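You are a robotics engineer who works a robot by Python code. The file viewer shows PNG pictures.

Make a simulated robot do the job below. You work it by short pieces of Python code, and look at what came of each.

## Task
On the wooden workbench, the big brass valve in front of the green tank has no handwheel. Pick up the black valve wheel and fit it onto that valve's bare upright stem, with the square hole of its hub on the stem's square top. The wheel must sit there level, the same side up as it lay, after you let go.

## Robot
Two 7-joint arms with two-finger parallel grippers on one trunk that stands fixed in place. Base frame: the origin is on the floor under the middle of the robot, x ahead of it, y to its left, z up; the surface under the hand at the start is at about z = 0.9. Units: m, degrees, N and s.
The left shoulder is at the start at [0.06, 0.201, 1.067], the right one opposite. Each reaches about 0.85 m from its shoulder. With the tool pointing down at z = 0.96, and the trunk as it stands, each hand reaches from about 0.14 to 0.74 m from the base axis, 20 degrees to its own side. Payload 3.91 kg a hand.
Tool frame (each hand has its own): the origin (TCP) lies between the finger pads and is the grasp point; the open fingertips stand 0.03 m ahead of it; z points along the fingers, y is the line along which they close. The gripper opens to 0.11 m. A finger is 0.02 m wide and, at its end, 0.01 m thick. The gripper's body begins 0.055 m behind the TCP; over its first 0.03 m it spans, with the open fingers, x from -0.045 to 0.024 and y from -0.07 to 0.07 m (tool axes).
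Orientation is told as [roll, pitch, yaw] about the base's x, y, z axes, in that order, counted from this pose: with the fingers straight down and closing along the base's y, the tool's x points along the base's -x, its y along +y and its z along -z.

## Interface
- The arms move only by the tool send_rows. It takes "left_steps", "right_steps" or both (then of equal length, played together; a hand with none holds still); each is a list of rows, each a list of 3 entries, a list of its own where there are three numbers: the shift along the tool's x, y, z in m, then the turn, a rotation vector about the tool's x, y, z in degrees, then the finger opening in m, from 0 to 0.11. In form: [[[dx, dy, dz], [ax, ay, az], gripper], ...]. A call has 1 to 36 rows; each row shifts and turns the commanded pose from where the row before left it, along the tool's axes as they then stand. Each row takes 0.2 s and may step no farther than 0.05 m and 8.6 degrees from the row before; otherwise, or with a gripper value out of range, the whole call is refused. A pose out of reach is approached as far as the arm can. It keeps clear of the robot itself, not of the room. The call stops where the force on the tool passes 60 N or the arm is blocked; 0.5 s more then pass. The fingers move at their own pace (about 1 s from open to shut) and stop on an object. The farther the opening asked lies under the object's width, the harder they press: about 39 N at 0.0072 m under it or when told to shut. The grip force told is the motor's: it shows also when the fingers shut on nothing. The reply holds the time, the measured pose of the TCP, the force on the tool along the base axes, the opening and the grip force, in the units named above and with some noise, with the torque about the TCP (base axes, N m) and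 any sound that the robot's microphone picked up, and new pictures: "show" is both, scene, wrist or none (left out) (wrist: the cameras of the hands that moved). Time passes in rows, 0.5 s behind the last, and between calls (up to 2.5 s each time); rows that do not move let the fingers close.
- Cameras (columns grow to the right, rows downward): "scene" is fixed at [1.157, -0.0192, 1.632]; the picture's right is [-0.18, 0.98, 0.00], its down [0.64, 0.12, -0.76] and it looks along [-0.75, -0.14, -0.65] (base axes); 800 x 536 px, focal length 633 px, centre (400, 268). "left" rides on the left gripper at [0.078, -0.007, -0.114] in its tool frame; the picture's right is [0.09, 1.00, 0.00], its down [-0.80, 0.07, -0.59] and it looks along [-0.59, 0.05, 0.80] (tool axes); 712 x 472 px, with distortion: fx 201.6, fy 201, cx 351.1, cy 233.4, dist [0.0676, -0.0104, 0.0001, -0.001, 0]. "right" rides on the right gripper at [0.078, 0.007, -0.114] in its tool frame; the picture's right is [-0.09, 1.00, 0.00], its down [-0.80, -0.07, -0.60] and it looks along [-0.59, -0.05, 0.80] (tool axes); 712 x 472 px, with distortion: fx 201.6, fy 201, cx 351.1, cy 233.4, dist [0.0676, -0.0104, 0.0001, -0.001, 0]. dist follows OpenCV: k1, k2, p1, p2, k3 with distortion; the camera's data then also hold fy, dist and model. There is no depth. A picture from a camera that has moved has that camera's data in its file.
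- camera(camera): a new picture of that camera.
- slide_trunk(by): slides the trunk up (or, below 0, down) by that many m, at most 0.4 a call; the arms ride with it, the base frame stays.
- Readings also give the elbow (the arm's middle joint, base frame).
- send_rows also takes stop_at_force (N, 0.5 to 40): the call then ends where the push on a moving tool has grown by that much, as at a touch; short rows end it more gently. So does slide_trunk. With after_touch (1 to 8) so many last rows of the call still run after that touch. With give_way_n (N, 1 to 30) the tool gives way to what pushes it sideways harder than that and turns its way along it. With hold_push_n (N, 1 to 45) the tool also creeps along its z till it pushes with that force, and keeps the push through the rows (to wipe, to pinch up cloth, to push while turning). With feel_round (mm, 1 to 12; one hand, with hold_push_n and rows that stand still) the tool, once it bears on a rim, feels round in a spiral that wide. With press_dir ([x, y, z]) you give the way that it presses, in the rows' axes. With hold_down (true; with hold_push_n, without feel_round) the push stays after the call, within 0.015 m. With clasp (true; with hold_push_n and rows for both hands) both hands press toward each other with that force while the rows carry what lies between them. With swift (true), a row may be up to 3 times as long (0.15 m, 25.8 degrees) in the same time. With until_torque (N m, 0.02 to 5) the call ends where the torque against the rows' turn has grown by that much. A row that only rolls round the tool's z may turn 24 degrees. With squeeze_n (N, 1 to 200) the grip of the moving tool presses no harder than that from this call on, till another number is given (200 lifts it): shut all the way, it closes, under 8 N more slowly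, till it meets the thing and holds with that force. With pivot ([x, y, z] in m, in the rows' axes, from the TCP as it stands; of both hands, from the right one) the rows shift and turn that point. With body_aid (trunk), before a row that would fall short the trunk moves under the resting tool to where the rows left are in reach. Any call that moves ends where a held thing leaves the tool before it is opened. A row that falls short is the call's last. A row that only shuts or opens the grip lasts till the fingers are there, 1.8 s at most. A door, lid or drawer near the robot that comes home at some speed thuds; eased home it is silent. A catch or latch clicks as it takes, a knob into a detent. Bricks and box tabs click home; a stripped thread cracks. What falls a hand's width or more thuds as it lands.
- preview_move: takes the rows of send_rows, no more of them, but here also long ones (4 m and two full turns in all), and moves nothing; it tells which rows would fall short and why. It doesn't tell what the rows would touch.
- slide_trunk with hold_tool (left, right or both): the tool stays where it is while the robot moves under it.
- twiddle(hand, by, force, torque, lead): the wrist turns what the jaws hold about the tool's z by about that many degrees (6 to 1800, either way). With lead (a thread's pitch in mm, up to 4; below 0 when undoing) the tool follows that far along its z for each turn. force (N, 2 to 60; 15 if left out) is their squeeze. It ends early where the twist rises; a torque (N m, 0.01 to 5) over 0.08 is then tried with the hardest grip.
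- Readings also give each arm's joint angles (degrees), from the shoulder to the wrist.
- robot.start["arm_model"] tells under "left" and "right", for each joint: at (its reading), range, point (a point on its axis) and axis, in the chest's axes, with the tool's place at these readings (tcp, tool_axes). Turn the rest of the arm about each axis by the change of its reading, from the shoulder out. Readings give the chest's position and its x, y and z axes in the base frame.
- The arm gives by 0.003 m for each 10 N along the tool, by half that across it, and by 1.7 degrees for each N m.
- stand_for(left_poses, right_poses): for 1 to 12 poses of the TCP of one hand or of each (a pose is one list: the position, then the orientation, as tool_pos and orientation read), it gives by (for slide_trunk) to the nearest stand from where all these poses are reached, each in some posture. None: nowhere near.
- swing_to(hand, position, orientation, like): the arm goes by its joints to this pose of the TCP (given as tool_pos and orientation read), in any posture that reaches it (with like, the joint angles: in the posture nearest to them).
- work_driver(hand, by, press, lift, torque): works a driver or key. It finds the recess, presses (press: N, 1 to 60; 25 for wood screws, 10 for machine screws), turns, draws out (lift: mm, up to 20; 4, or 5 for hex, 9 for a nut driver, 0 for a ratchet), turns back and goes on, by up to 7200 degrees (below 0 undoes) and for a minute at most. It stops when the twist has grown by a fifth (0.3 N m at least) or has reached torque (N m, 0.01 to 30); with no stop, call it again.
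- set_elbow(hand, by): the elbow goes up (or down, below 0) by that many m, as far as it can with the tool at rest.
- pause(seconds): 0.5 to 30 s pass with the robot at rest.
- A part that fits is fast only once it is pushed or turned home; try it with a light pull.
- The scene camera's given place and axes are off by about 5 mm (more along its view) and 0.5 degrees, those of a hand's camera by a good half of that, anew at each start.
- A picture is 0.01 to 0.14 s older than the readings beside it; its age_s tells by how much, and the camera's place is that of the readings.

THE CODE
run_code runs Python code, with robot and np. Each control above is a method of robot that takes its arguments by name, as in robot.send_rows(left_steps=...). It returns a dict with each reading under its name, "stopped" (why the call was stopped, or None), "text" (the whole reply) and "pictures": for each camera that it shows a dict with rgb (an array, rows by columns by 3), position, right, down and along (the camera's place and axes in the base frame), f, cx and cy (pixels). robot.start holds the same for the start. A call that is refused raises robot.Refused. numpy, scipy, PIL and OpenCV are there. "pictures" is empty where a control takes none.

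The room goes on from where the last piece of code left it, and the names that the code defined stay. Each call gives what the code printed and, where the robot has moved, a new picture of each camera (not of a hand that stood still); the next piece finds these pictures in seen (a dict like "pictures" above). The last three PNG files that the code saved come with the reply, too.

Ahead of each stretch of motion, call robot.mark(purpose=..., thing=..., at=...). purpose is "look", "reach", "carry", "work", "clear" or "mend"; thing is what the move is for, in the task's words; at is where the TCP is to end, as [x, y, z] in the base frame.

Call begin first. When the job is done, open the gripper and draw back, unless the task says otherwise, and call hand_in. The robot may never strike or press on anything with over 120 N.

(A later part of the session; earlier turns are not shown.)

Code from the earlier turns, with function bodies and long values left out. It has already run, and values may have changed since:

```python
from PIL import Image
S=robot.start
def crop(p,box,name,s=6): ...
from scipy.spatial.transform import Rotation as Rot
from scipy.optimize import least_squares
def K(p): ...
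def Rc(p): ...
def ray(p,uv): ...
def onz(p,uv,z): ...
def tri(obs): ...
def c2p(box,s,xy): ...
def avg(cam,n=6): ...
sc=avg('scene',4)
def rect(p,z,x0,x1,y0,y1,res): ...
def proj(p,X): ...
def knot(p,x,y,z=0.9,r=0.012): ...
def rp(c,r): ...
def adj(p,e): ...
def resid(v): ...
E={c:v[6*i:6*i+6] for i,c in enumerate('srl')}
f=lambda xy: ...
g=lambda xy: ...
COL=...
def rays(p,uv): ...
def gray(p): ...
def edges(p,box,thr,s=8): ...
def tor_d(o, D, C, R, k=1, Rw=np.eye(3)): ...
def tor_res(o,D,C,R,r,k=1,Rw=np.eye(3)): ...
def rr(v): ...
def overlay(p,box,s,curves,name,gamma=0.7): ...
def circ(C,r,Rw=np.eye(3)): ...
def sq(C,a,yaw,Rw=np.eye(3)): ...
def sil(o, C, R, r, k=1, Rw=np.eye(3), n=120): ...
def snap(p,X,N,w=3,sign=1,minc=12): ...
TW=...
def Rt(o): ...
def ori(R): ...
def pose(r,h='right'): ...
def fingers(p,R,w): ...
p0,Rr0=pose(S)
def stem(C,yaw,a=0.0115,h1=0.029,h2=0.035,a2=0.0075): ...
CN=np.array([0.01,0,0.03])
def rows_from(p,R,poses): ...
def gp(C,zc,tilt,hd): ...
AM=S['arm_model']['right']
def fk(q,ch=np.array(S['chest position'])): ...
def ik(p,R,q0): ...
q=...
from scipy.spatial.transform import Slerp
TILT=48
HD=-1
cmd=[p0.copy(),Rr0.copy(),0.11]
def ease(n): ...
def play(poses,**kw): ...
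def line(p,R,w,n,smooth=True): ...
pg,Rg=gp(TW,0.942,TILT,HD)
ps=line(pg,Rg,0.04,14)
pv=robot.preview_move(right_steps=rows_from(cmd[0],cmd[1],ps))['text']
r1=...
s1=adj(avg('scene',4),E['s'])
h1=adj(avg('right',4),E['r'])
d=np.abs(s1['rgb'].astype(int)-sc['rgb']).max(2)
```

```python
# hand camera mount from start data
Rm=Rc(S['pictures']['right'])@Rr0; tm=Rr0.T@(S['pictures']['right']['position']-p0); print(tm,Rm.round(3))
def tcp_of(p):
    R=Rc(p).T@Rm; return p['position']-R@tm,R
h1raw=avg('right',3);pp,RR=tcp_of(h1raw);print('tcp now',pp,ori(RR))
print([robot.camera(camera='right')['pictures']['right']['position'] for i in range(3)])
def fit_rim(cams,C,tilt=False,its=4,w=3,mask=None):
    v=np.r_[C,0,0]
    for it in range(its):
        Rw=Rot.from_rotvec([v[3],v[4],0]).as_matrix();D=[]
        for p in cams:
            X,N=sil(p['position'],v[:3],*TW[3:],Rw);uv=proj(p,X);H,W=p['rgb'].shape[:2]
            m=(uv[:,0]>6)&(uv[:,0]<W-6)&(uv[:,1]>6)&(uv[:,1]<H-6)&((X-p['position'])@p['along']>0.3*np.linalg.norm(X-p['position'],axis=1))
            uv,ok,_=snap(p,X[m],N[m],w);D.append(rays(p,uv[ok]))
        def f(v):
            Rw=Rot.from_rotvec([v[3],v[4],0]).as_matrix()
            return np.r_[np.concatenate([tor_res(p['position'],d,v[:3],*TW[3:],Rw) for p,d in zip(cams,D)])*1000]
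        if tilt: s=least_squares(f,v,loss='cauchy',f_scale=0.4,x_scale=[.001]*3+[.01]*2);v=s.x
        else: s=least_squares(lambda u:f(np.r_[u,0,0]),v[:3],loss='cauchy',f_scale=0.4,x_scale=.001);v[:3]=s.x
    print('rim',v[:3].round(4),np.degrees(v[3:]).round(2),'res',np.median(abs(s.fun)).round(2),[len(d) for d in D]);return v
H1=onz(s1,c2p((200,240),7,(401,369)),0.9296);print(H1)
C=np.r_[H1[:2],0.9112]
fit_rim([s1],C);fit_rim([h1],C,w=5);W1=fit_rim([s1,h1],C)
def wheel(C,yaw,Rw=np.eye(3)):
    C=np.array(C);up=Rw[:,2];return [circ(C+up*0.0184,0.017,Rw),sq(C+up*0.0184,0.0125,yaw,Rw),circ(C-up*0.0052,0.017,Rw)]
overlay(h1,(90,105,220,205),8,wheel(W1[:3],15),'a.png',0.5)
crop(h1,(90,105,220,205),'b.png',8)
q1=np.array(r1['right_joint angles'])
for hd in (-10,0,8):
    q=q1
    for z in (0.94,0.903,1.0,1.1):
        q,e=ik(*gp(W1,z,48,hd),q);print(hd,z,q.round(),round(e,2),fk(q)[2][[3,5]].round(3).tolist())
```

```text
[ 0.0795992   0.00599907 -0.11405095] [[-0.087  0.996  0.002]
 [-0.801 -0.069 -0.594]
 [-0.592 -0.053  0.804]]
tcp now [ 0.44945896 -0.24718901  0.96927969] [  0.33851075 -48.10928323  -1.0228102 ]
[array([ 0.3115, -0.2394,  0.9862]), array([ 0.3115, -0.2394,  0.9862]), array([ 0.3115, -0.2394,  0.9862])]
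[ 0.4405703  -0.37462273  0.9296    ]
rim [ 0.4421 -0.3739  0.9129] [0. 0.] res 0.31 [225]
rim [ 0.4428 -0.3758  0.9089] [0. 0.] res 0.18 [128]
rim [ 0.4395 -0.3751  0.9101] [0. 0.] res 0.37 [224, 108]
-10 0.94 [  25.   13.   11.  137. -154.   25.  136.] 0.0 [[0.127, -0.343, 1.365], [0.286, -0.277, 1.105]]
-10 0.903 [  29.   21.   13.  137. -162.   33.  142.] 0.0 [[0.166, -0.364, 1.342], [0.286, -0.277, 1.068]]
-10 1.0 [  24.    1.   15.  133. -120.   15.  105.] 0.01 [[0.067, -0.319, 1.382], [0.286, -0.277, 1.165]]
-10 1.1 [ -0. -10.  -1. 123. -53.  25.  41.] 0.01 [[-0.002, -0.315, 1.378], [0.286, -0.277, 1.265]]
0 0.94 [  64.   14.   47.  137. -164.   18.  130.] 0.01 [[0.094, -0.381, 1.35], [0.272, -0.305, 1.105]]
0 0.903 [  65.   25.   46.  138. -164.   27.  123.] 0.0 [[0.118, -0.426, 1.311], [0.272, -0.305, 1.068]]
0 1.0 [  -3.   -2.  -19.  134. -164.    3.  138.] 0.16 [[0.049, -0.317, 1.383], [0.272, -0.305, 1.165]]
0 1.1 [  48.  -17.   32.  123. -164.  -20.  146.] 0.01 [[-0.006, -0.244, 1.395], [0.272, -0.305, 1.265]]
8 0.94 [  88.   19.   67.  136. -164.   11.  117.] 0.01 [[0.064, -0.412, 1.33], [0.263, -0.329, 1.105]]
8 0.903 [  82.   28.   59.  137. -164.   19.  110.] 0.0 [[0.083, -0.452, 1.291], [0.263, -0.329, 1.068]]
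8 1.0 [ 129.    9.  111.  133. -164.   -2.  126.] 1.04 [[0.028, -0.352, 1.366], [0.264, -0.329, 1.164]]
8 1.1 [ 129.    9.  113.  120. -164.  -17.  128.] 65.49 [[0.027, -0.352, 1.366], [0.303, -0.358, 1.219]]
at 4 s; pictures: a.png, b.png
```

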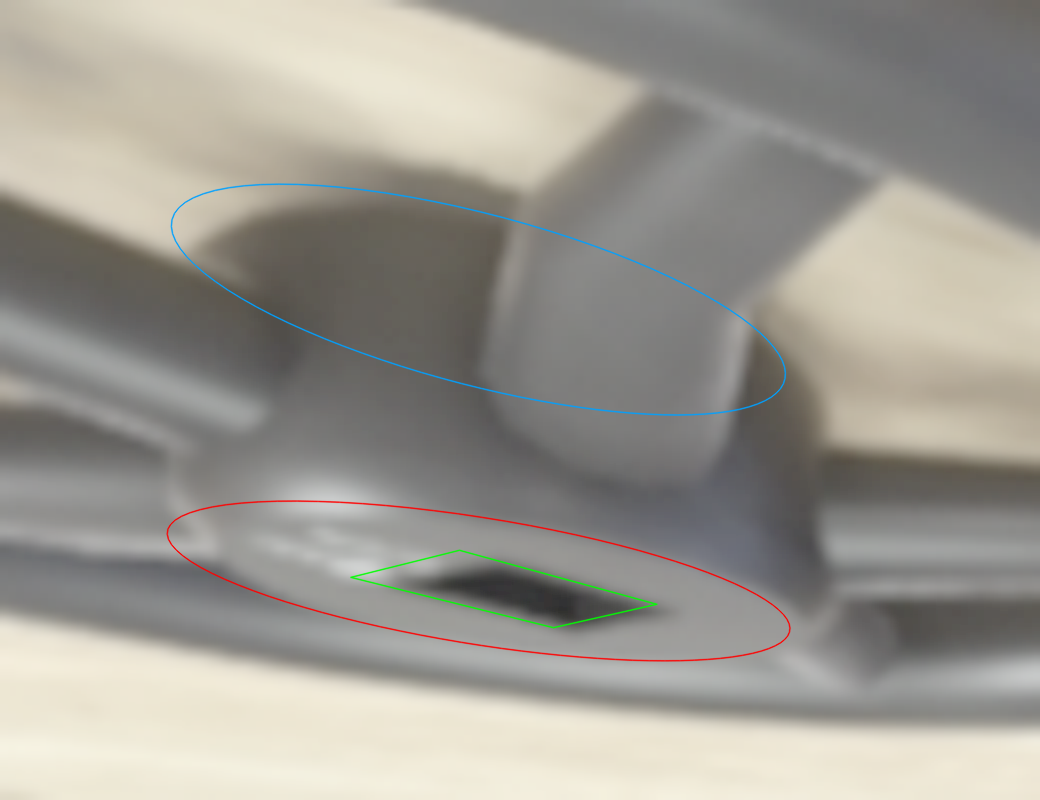

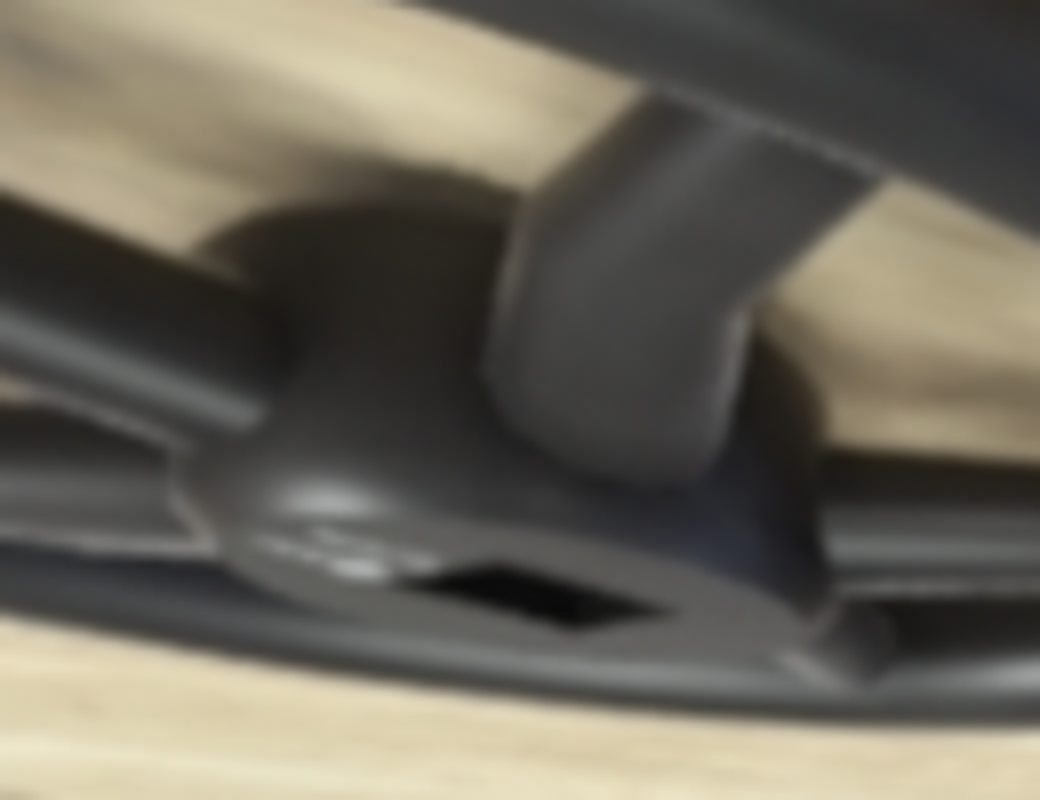

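```python
RG=np.array(AM['range']);q0=np.array(AM['at'])
def jac(q):
    a,b,_=fk(q);J=np.zeros((6,7))
    for i in range(7):
        d=np.zeros(7);d[i]=1e-3;a2,b2,_=fk(q+d);J[:,i]=np.r_[a2-a,Rot.from_matrix(b2@b.T).as_rotvec()]/np.radians(1e-3)
    return J,a,b
def track(q,poses,k=0,qref=None,sub=4,fix3=False):
    out=[];q=q.copy();pp,RR,_=fk(q)
    for p,R,*_ in poses:
        sl=Slerp([0,1],Rot.from_matrix([RR,R]))
        for t in np.arange(1,sub+1)/sub:
            for it in range(3):
                J,a,b=jac(q);e=np.r_[pp+(p-pp)*t-a,Rot.from_matrix(sl(t).as_matrix()@b.T).as_rotvec()]
                if fix3:J[:,2]=0
                Jp=np.linalg.pinv(J);dq=Jp@e
                if k and it==0:dq+=(np.eye(7)-Jp@J)@np.radians(qref-q)*k
                q=q+np.degrees(dq)
        out.append(q.copy());pp,RR=p,R
    return np.array(out)
np.set_printoptions(linewidth=160,suppress=True)
print(q1)
print(track(q0,ps).round()[5:])
print(track(q0,ps,fix3=True).round()[5:])
print(track(q0,ps,0.02,q0).round()[5:])
cmd[0]=np.array([0.4493,-0.2473,0.9688]);cmd[1]=Rt([0.1,-48,-0.9])
for hd in (-2,-6,-10):
    pa=line(*gp(W1,0.938,48,hd),0.034,6)+[(*gp(W1,z,48,hd),0.034) for z in (0.92,0.903)]
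    print(hd,robot.preview_move(right_steps=rows_from(cmd[0],cmd[1],pa))['text']);print(track(q1,pa).round()[[2,5,7]]);print(track(q1,pa,fix3=True).round()[[2,5,7]])
Image.fromarray(rect(s1,0.917,W1[0]-.09,W1[0]+.09,W1[1]-.09,W1[1]+.09,0.0002)).save('a.png')
```

```text
[  19.4   15.4   14.2  136.5 -151.9   25.5  132.9]
[[  -0.   -6.   10.  102.  -23.   69.   13.]
 [   1.   -6.    9.  110.  -25.   56.   15.]
 [   2.   -5.    8.  117.  -30.   43.   19.]
 [   4.   -3.    7.  124.  -39.   30.   27.]
 [   6.    1.    6.  129.  -60.   19.   46.]
 [   5.    6.    3.  132. -101.   14.   86.]
 [  12.   11.    8.  134. -134.   18.  118.]
 [  17.   15.   13.  135. -147.   23.  129.]
 [  18.   16.   14.  136. -150.   25.  132.]]
[[   5.   -6.   15.  102.  -22.   69.   12.]
 [   7.   -6.   15.  110.  -24.   56.   14.]
 [  10.   -5.   15.  117.  -29.   43.   18.]
 [  12.   -3.   15.  124.  -38.   30.   26.]
 [  14.    1.   15.  129.  -60.   19.   47.]
 [  16.    6.   15.  132. -100.   16.   85.]
 [  18.   11.   15.  134. -132.   19.  116.]
 [  19.   15.   15.  135. -146.   24.  128.]
 [  19.   16.   15.  136. -150.   25.  131.]]
[[  -0.   -6.   10.  102.  -23.   69.   13.]
 [   1.   -6.    9.  110.  -25.   56.   15.]
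 [   2.   -5.    8.  117.  -30.   43.   19.]
 [   4.   -3.    7.  124.  -39.   30.   27.]
 [   6.    1.    6.  129.  -60.   19.   46.]
 [   5.    6.    3.  132. -101.   14.   86.]
 [  13.   11.   10.  134. -134.   18.  118.]
 [  21.   15.   17.  135. -145.   24.  127.]
 [  25.   17.   21.  136. -147.   26.  127.]]
-2 every row is in reach
[[  27.   13.   15.  137. -162.   22.  138.]
 [  37.   11.   18.  137. -175.   20.  146.]
 [  39.   19.   17.  138. -178.   28.  146.]]
[[  27.   13.   14.  137. -163.   22.  139.]
 [  34.   11.   14.  137. -177.   19.  149.]
 [  36.   19.   14.  138. -180.   28.  148.]]
-6 every row is in reach
[[  25.   14.   14.  137. -157.   24.  136.]
 [  30.   12.   14.  137. -164.   23.  141.]
 [  34.   20.   15.  138. -170.   31.  144.]]
[[  25.   14.   14.  137. -157.   24.  136.]
 [  31.   12.   14.  137. -164.   23.  141.]
 [  33.   20.   14.  138. -170.   31.  144.]]
-10 every row is in reach
[[  22.   14.   13.  137. -153.   26.  135.]
 [  25.   13.   12.  137. -154.   26.  136.]
 [  29.   21.   13.  137. -162.   33.  142.]]
[[  24.   14.   14.  137. -152.   26.  134.]
 [  28.   13.   14.  137. -153.   26.  135.]
 [  30.   21.   14.  137. -162.   34.  141.]]
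at 4 s; pictures: scene, a.png
```

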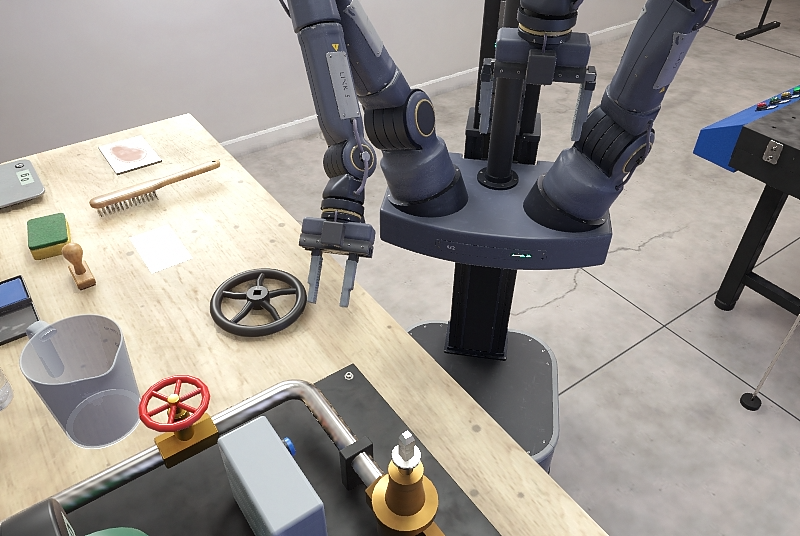

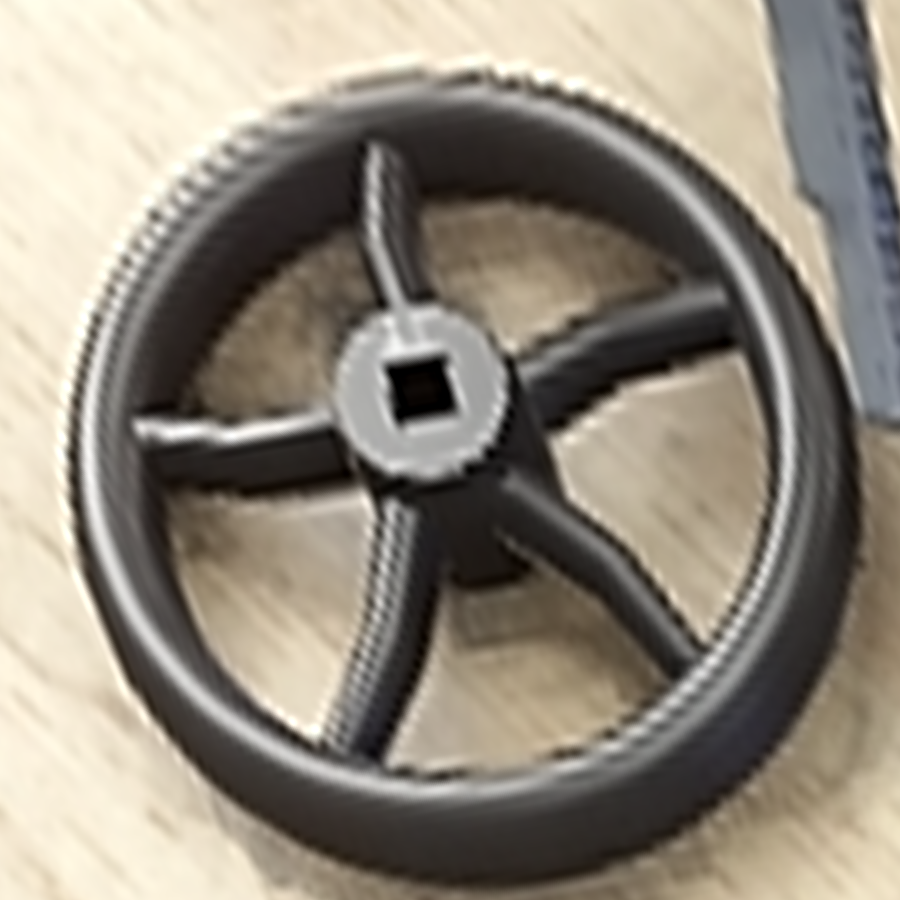

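```python
HD=-10;WC=np.array([0.4405,-0.3747,0.910])
robot.mark(purpose='mend',thing='black valve wheel, which has shifted on the bench',at=gp(WC,0.902,TILT,HD)[0].tolist())
r2=play(line(*gp(WC,0.934,TILT,HD),0.034,7))
s2=adj(avg('scene',3),E['s']); h2raw=avg('right',3); h2=adj(h2raw,E['r'])
print(tcp_of(h2raw)[0],ori(tcp_of(h2raw)[1]))
fit_rim([s2],WC);fit_rim([h2],WC,w=5);W2=fit_rim([s2,h2],WC)
overlay(h2,(150,70,450,270),4,fingers(*pose(r2),r2['right_grip_width'])+wheel(WC,12),'a.png')
overlay(s2,(200,230,350,350),8,fingers(*pose(r2),r2['right_grip_width'])+wheel(WC,12),'b.png')
```

```text
time_s: 6.0
left_tool_pos: [0.3766, 0.0259, 1.2541]
left_orientation: [0.0, 0.1, -0.1]
left_contact_force: [0.5, -0.1, -0.1]
left_torque: [-0.02, -0.01, 0.0]
left_grip_width: 0.1102
left_gripper_force: 0.0
left_joint angles: [-41.6, 21.2, 2.7, 70.0, -15.6, 102.7, 42.8]
left_elbow: [0.1501, 0.235, 1.3894]
right_tool_pos: [0.4398, -0.3042, 0.9606]
right_orientation: [0.1, -47.8, -10.1]
right_contact_force: [0.5, 0.0, -0.1]
right_torque: [-0.01, -0.01, -0.03]
right_grip_width: 0.0349
right_gripper_force: 0.0
right_joint angles: [25.5, 14.1, 12.3, 136.3, -153.2, 26.6, 135.9]
right_elbow: [0.1336, -0.3472, 1.362]
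right joints allow a turn about the tool's z of: [140.0, -320.0]
trunk travel left (down, up): [-0.511, 0.079]
chest position: [0.0014, 0.0002, 1.0655]
chest axes: [[1.0, 0.0, -0.0013], [0.0, 1.0, 0.0006], [0.0013, -0.0006, 1.0]]
cmd [ 0.4373 -0.3031  0.9615] [  0. -48. -10.]
[ 0.44044955 -0.30268127  0.96318662] [  0.19226752 -47.7346444  -10.25293507]
rim [ 0.4415 -0.3743  0.9122] [0. 0.] res 0.31 [207]
rim [ 0.4418 -0.3756  0.9095] [0. 0.] res 0.22 [178]
rim [ 0.4397 -0.3751  0.9101] [0. 0.] res 0.34 [208, 123]
at 6 s; pictures: scene, right, a.png, b.png
```

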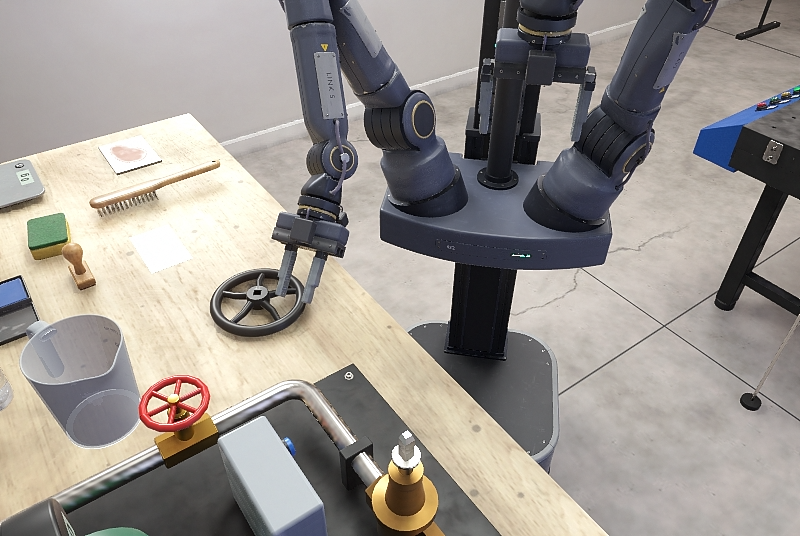

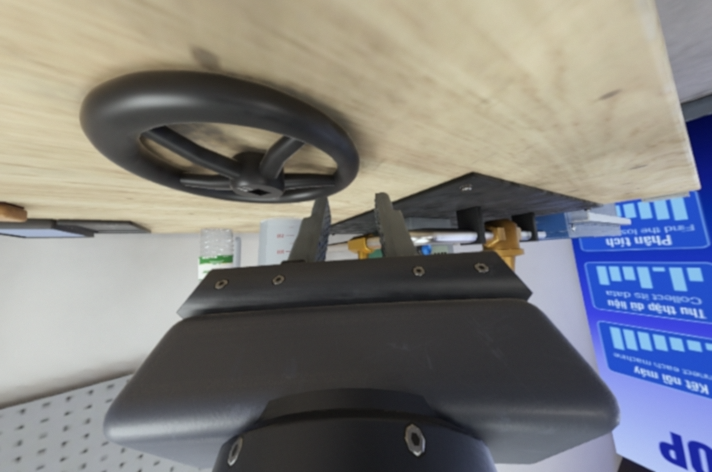

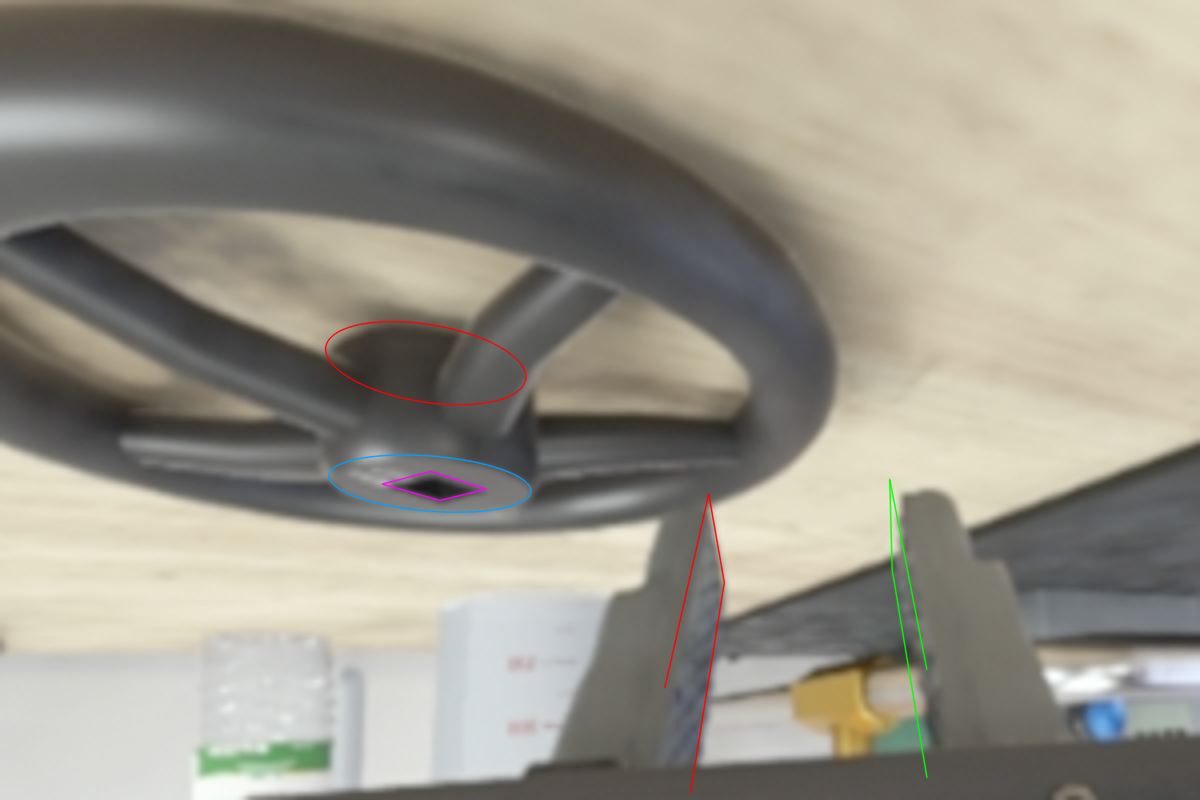

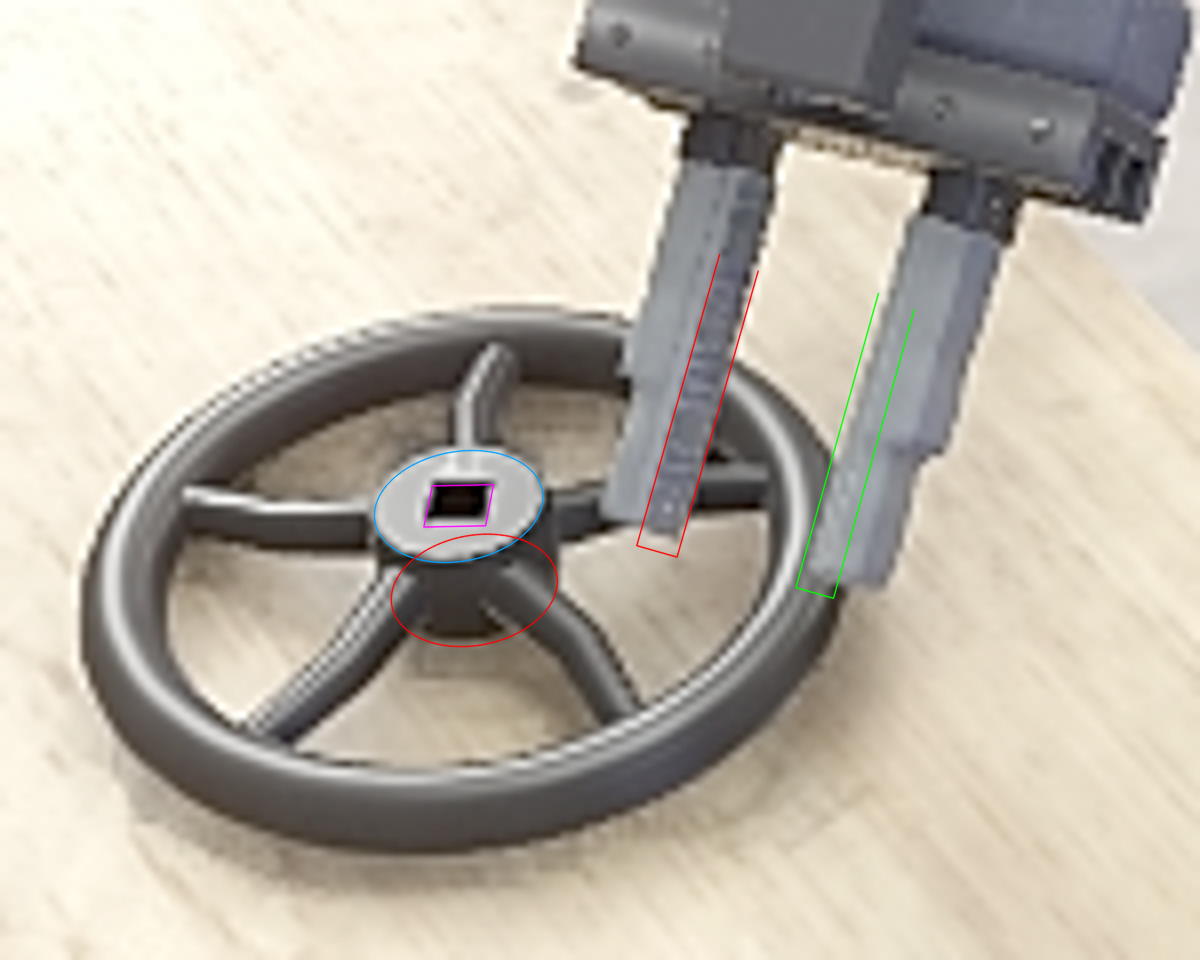

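```python
print(fk(r2['right_joint angles'])[0],fk(r1['right_joint angles'])[0],fk(q0)[0])
cmd[0]=np.array([0.4398,-0.3030,0.9627]);cmd[1]=Rt([0.1,-47.9,-10.1])
robot.mark(purpose='reach',thing='rim of the black valve wheel',at=gp(WC,0.902,TILT,HD)[0].tolist())
r3=play(line(*gp(WC,0.902,TILT,HD),0.034,7,False),stop_at_force=6,show='wrist')
print(tcp_of(r3['pictures']['right'])[0],fk(r3['right_joint angles'])[0])
s3=adj(avg('scene',3),E['s']); h3raw=avg('right',3); h3=adj(h3raw,E['r'])
print(tcp_of(h3raw)[0],ori(tcp_of(h3raw)[1]))
fit_rim([h3],WC,w=5)
overlay(h3,(150,100,450,290),4,fingers(*tcp_of(h3raw),r3['right_grip_width'])+wheel(WC,12),'a.png')
overlay(s3,(200,230,350,350),8,fingers(*tcp_of(h3raw),r3['right_grip_width'])+wheel(WC,12),'b.png')
```

```text
[ 0.43851575 -0.30205736  0.96312485] [ 0.44758235 -0.24585498  0.96966938] [ 0.3603 -0.2582  1.3064]
time_s: 8.3
left_tool_pos: [0.3766, 0.0259, 1.2542]
left_orientation: [0.0, 0.1, -0.1]
left_contact_force: [0.2, -0.3, 0.0]
left_torque: [0.02, 0.03, 0.01]
left_grip_width: 0.1102
left_gripper_force: 0.1
left_joint angles: [-41.6, 21.2, 2.7, 70.1, -15.6, 102.6, 42.8]
left_elbow: [0.152, 0.2322, 1.3894]
right_tool_pos: [0.4361, -0.3021, 0.93]
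right_orientation: [0.1, -47.8, -10.1]
right_contact_force: [-0.4, -0.6, 0.3]
right_torque: [0.01, 0.02, 0.04]
right_grip_width: 0.0349
right_gripper_force: 0.0
right_joint angles: [33.8, 21.6, 18.7, 137.4, -159.2, 34.5, 138.0]
right_elbow: [0.1612, -0.3733, 1.3386]
right joints allow a turn about the tool's z of: [140.0, -310.0]
trunk travel left (down, up): [-0.511, 0.079]
chest position: [0.0015, 0.0002, 1.0659]
chest axes: [[1.0, 0.0, -0.0014], [0.0, 1.0, 0.0007], [0.0014, -0.0007, 1.0]]
cmd [ 0.4373 -0.3031  0.9295] [ -0. -48. -10.]
[ 0.43766411 -0.30407524  0.93105777] [ 0.43515166 -0.30201809  0.93063046]
[ 0.43766411 -0.30407524  0.93105777] [  0.14320712 -47.84589613 -10.24970087]
rim [ 0.442  -0.3764  0.9097] [0. 0.] res 0.33 [142]
at 8 s; pictures: scene, right, a.png, b.png
```

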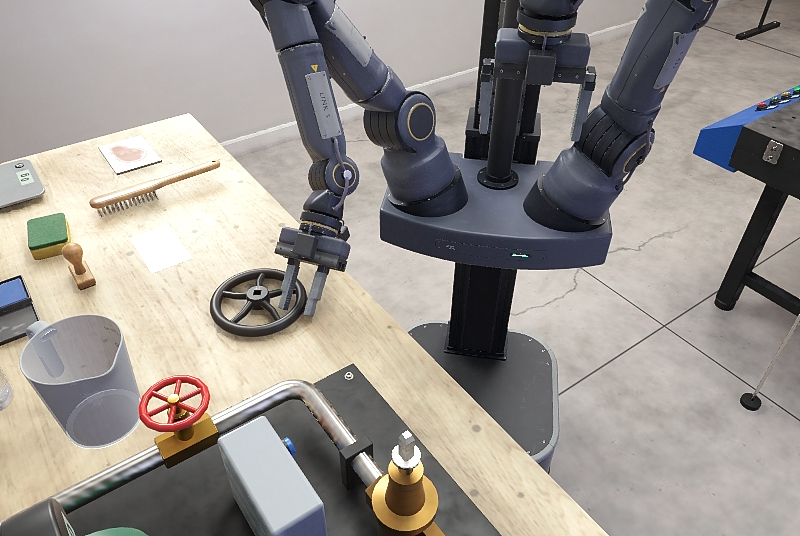

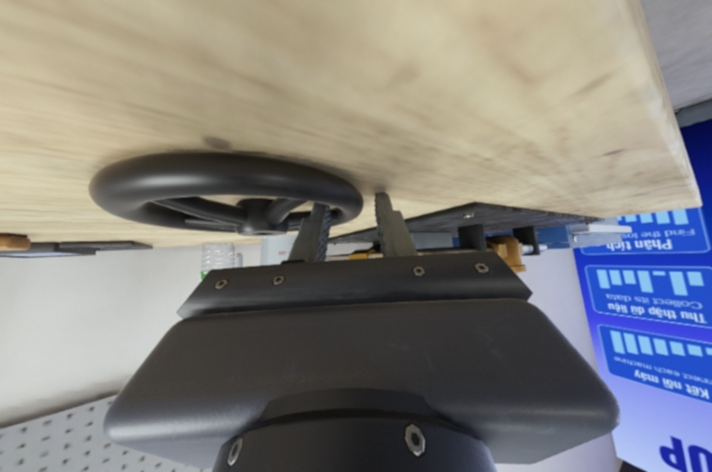

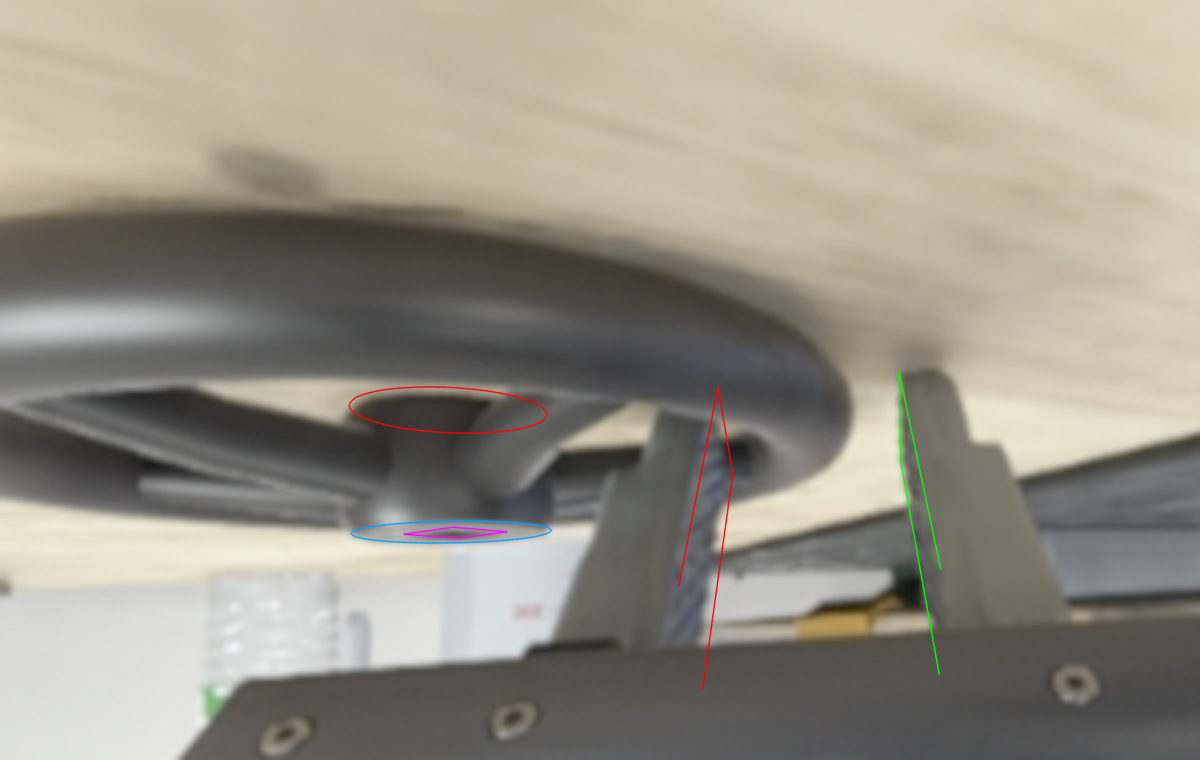

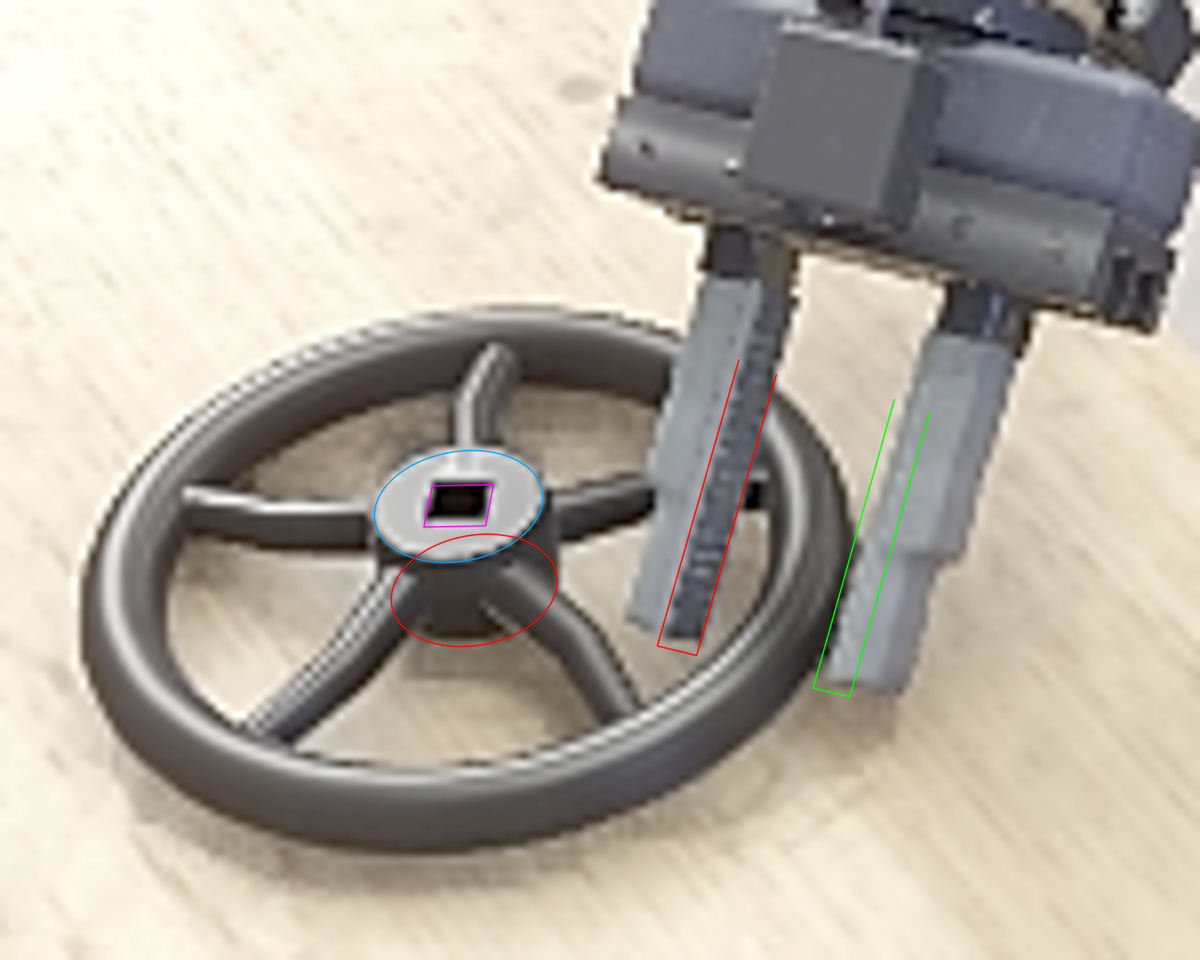

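```python
pt=cmd[0]+[0.0012,-0.0006,-0.0018]
r4=play([(pt,cmd[1],0.028),(pt,cmd[1],0.02),(pt,cmd[1],0.0),(pt,cmd[1],0.0)],show='wrist')
s4=adj(avg('scene',3),E['s']); h4raw=avg('right',3); h4=adj(h4raw,E['r'])
print(tcp_of(h4raw)[0],ori(tcp_of(h4raw)[1]))
fit_rim([h4],WC,w=5);fit_rim([s4],WC)
overlay(h4,(150,100,450,290),4,fingers(*tcp_of(h4raw),r4['right_grip_width'])+wheel(WC,12),'a.png')
overlay(s4,(200,230,350,350),8,fingers(*tcp_of(h4raw),r4['right_grip_width'])+wheel(WC,12),'b.png')
```

```text
time_s: 9.6
left_tool_pos: [0.3765, 0.0256, 1.2541]
left_orientation: [0.1, 0.1, -0.1]
left_contact_force: [0.6, 0.1, 0.0]
left_mean force: [0.23, 0.16, -0.35]
left_torque: [0.01, -0.05, 0.0]
left_grip_width: 0.1102
left_gripper_force: 0.0
left_joint angles: [-41.6, 21.2, 2.7, 70.1, -15.6, 102.6, 42.8]
left_elbow: [0.152, 0.2322, 1.3894]
right_tool_pos: [0.4371, -0.3038, 0.9296]
right_orientation: [-0.4, -48.2, -9.7]
right_contact_force: [0.5, -3.4, 2.9]
right_mean force: [0.48, -3.09, 2.1]
right_torque: [-0.08, -0.02, 0.12]
right_grip_width: 0.0193
right_gripper_force: 38.8
right_joint angles: [33.8, 22.2, 18.8, 137.4, -159.6, 35.5, 138.0]
right_elbow: [0.166, -0.3769, 1.3369]
right joints allow a turn about the tool's z of: [140.0, -310.0]
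trunk travel left (down, up): [-0.511, 0.079]
chest position: [0.0014, -0.0001, 1.0659]
chest axes: [[1.0, -0.0001, -0.0013], [0.0001, 1.0, 0.0009], [0.0013, -0.0009, 1.0]]
cmd [ 0.4385 -0.3037  0.9277] [ -0. -48. -10.]
[ 0.43805644 -0.3033146   0.93060509] [ -0.32369536 -48.34966244  -9.78442039]
rim [ 0.4415 -0.3752  0.9103] [0. 0.] res 0.25 [135]
rim [ 0.4425 -0.3733  0.9133] [0. 0.] res 0.32 [201]
at 10 s; pictures: scene, right, a.png, b.png
```

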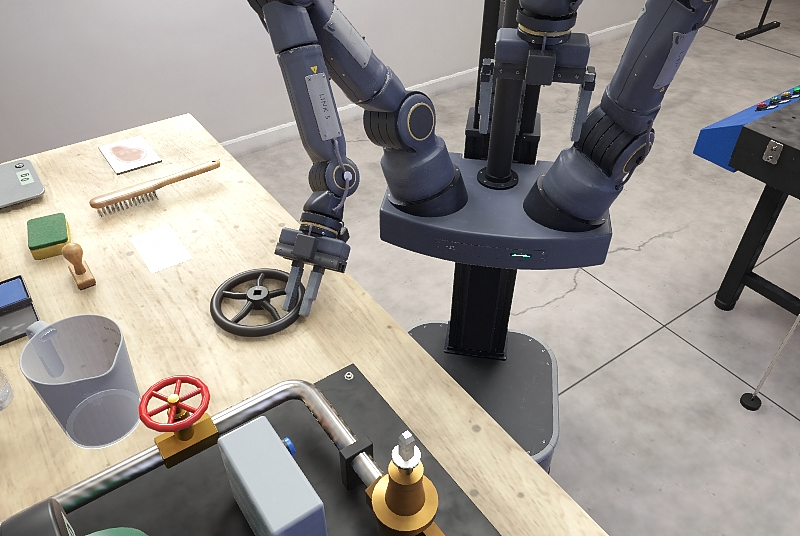

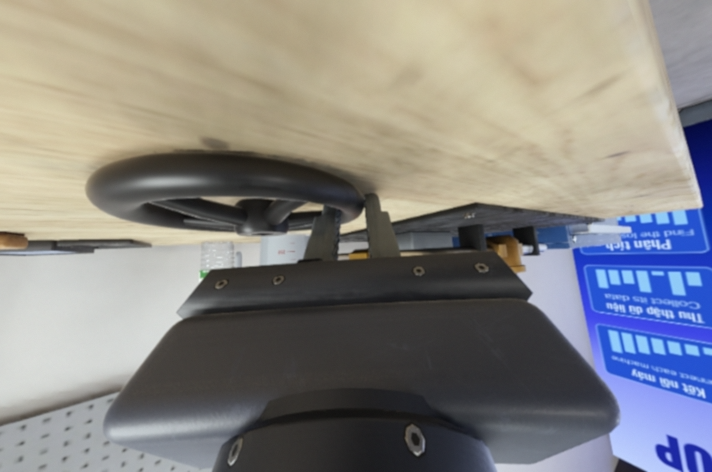

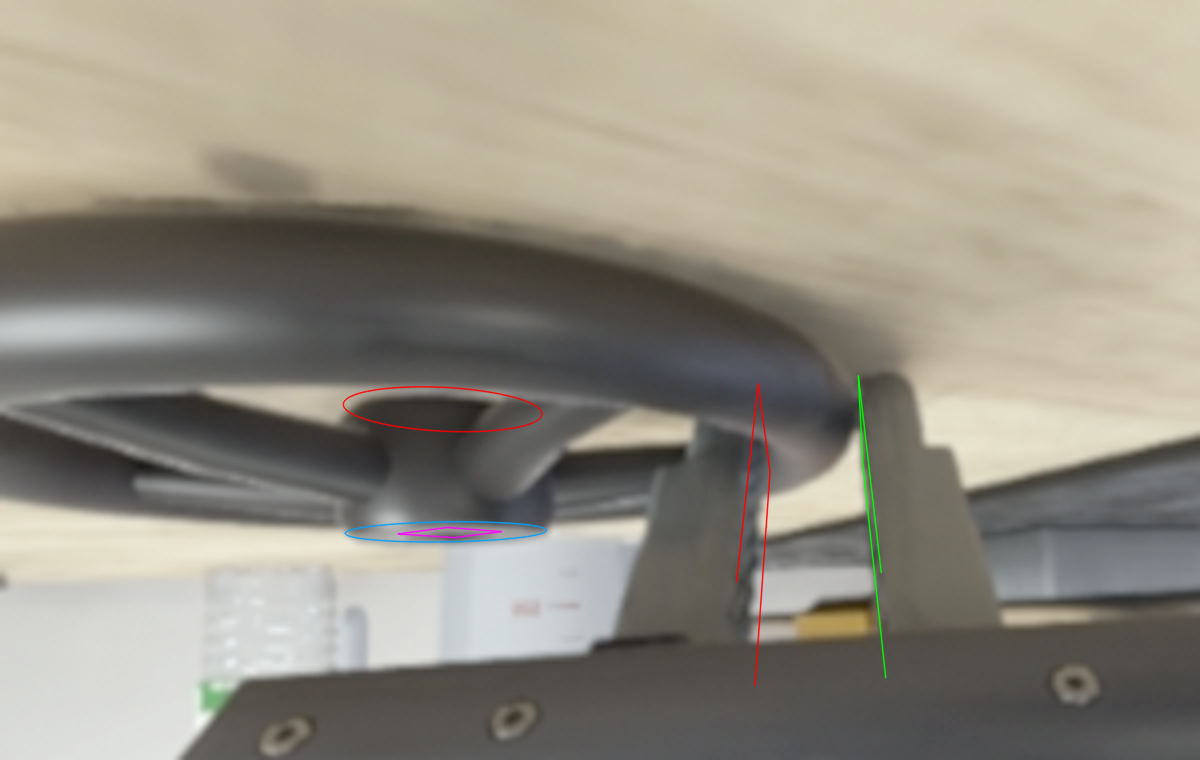

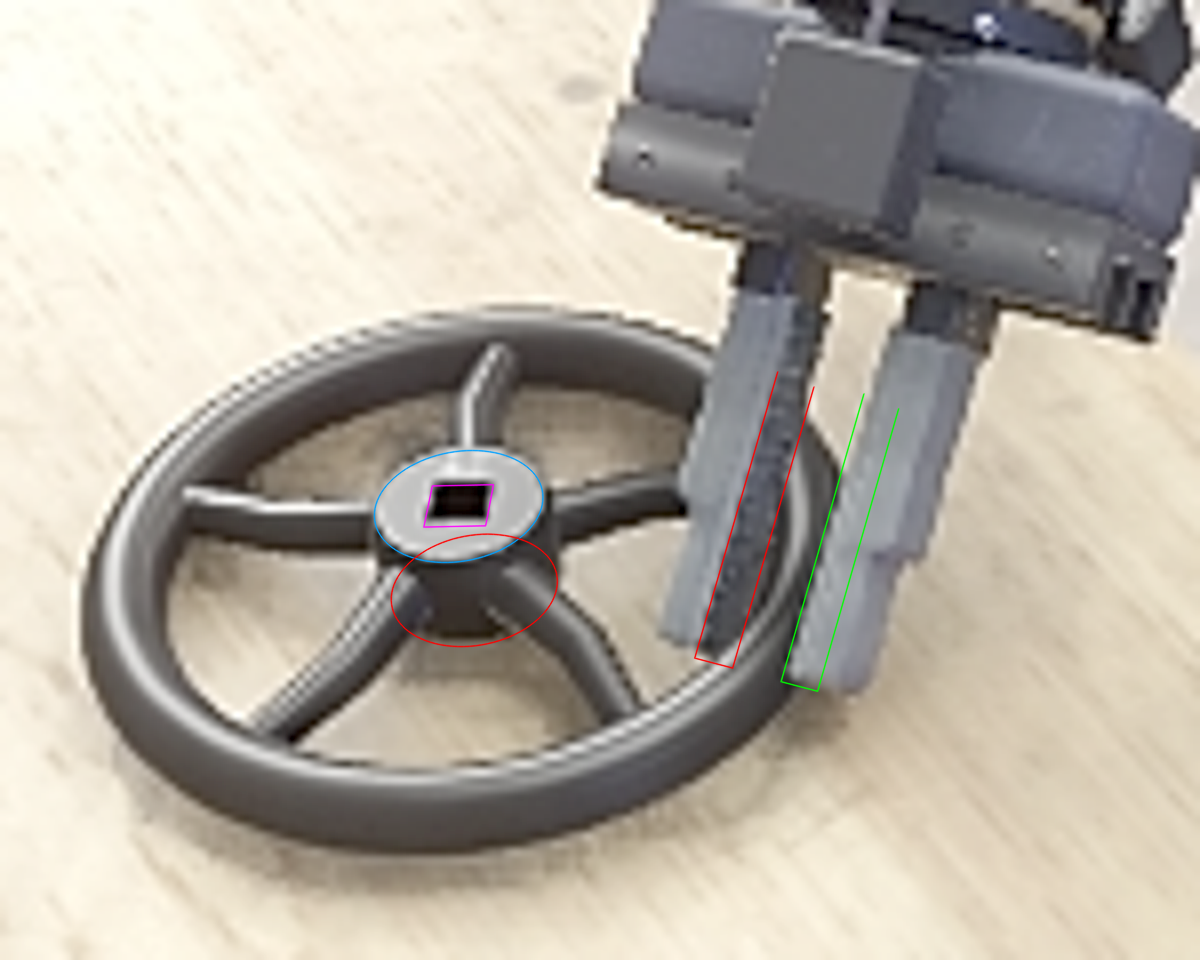

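```python
robot.mark(purpose='carry',thing='black valve wheel to the stem of the big brass valve',at=gp(COL,1.079,TILT,24)[0].tolist())
r5=play(line(cmd[0]+[0,0.004,0.03],cmd[1],0.0,5),show='wrist')
s5=adj(avg('scene',3),E['s']); h5raw=avg('right',3); h5=adj(h5raw,E['r'])
print(tcp_of(h5raw)[0],ori(tcp_of(h5raw)[1]))
fit_rim([h4,s4],WC,True,w=4);W5=fit_rim([h5,s5],WC+[0,0.004,0.028],True,w=4)
crop(h5,(70,120,450,290),'a.png',3);crop(h4,(70,120,450,290),'b.png',3)
```

```text
time_s: 11.1
left_tool_pos: [0.3766, 0.0256, 1.2543]
left_orientation: [0.1, 0.1, -0.1]
left_contact_force: [-0.5, 0.4, 0.7]
left_torque: [0.01, 0.0, 0.01]
left_grip_width: 0.1102
left_gripper_force: 0.0
left_joint angles: [-41.7, 21.2, 2.7, 70.1, -15.6, 102.7, 42.8]
left_elbow: [0.152, 0.2322, 1.3894]
right_tool_pos: [0.4373, -0.2967, 0.958]
right_orientation: [0.0, -47.8, -10.6]
right_contact_force: [-1.5, -0.3, -7.1]
right_torque: [0.11, 0.11, -0.2]
right_grip_width: 0.019
right_gripper_force: 39.2
right_joint angles: [30.2, 15.6, 18.5, 137.2, -150.7, 29.8, 133.6]
right_elbow: [0.1402, -0.3545, 1.3578]
right joints allow a turn about the tool's z of: [140.0, -320.0]
trunk travel left (down, up): [-0.511, 0.079]
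chest position: [0.0016, 0.0, 1.0659]
chest axes: [[1.0, 0.0, -0.0015], [0.0, 1.0, 0.0009], [0.0015, -0.0009, 1.0]]
cmd [ 0.4385 -0.2997  0.9577] [ -0. -48. -10.]
[ 0.43896114 -0.29790553  0.9592247 ] [  0.1944015  -47.87509516 -10.68717968]
rim [ 0.4399 -0.3748  0.9105] [0.03 0.1 ] res 0.35 [125, 203]
rim [ 0.4511 -0.3736  0.9341] [ 3.04 -3.53] res 1.65 [35, 178]
at 11 s; pictures: scene, right, a.png, b.png
```

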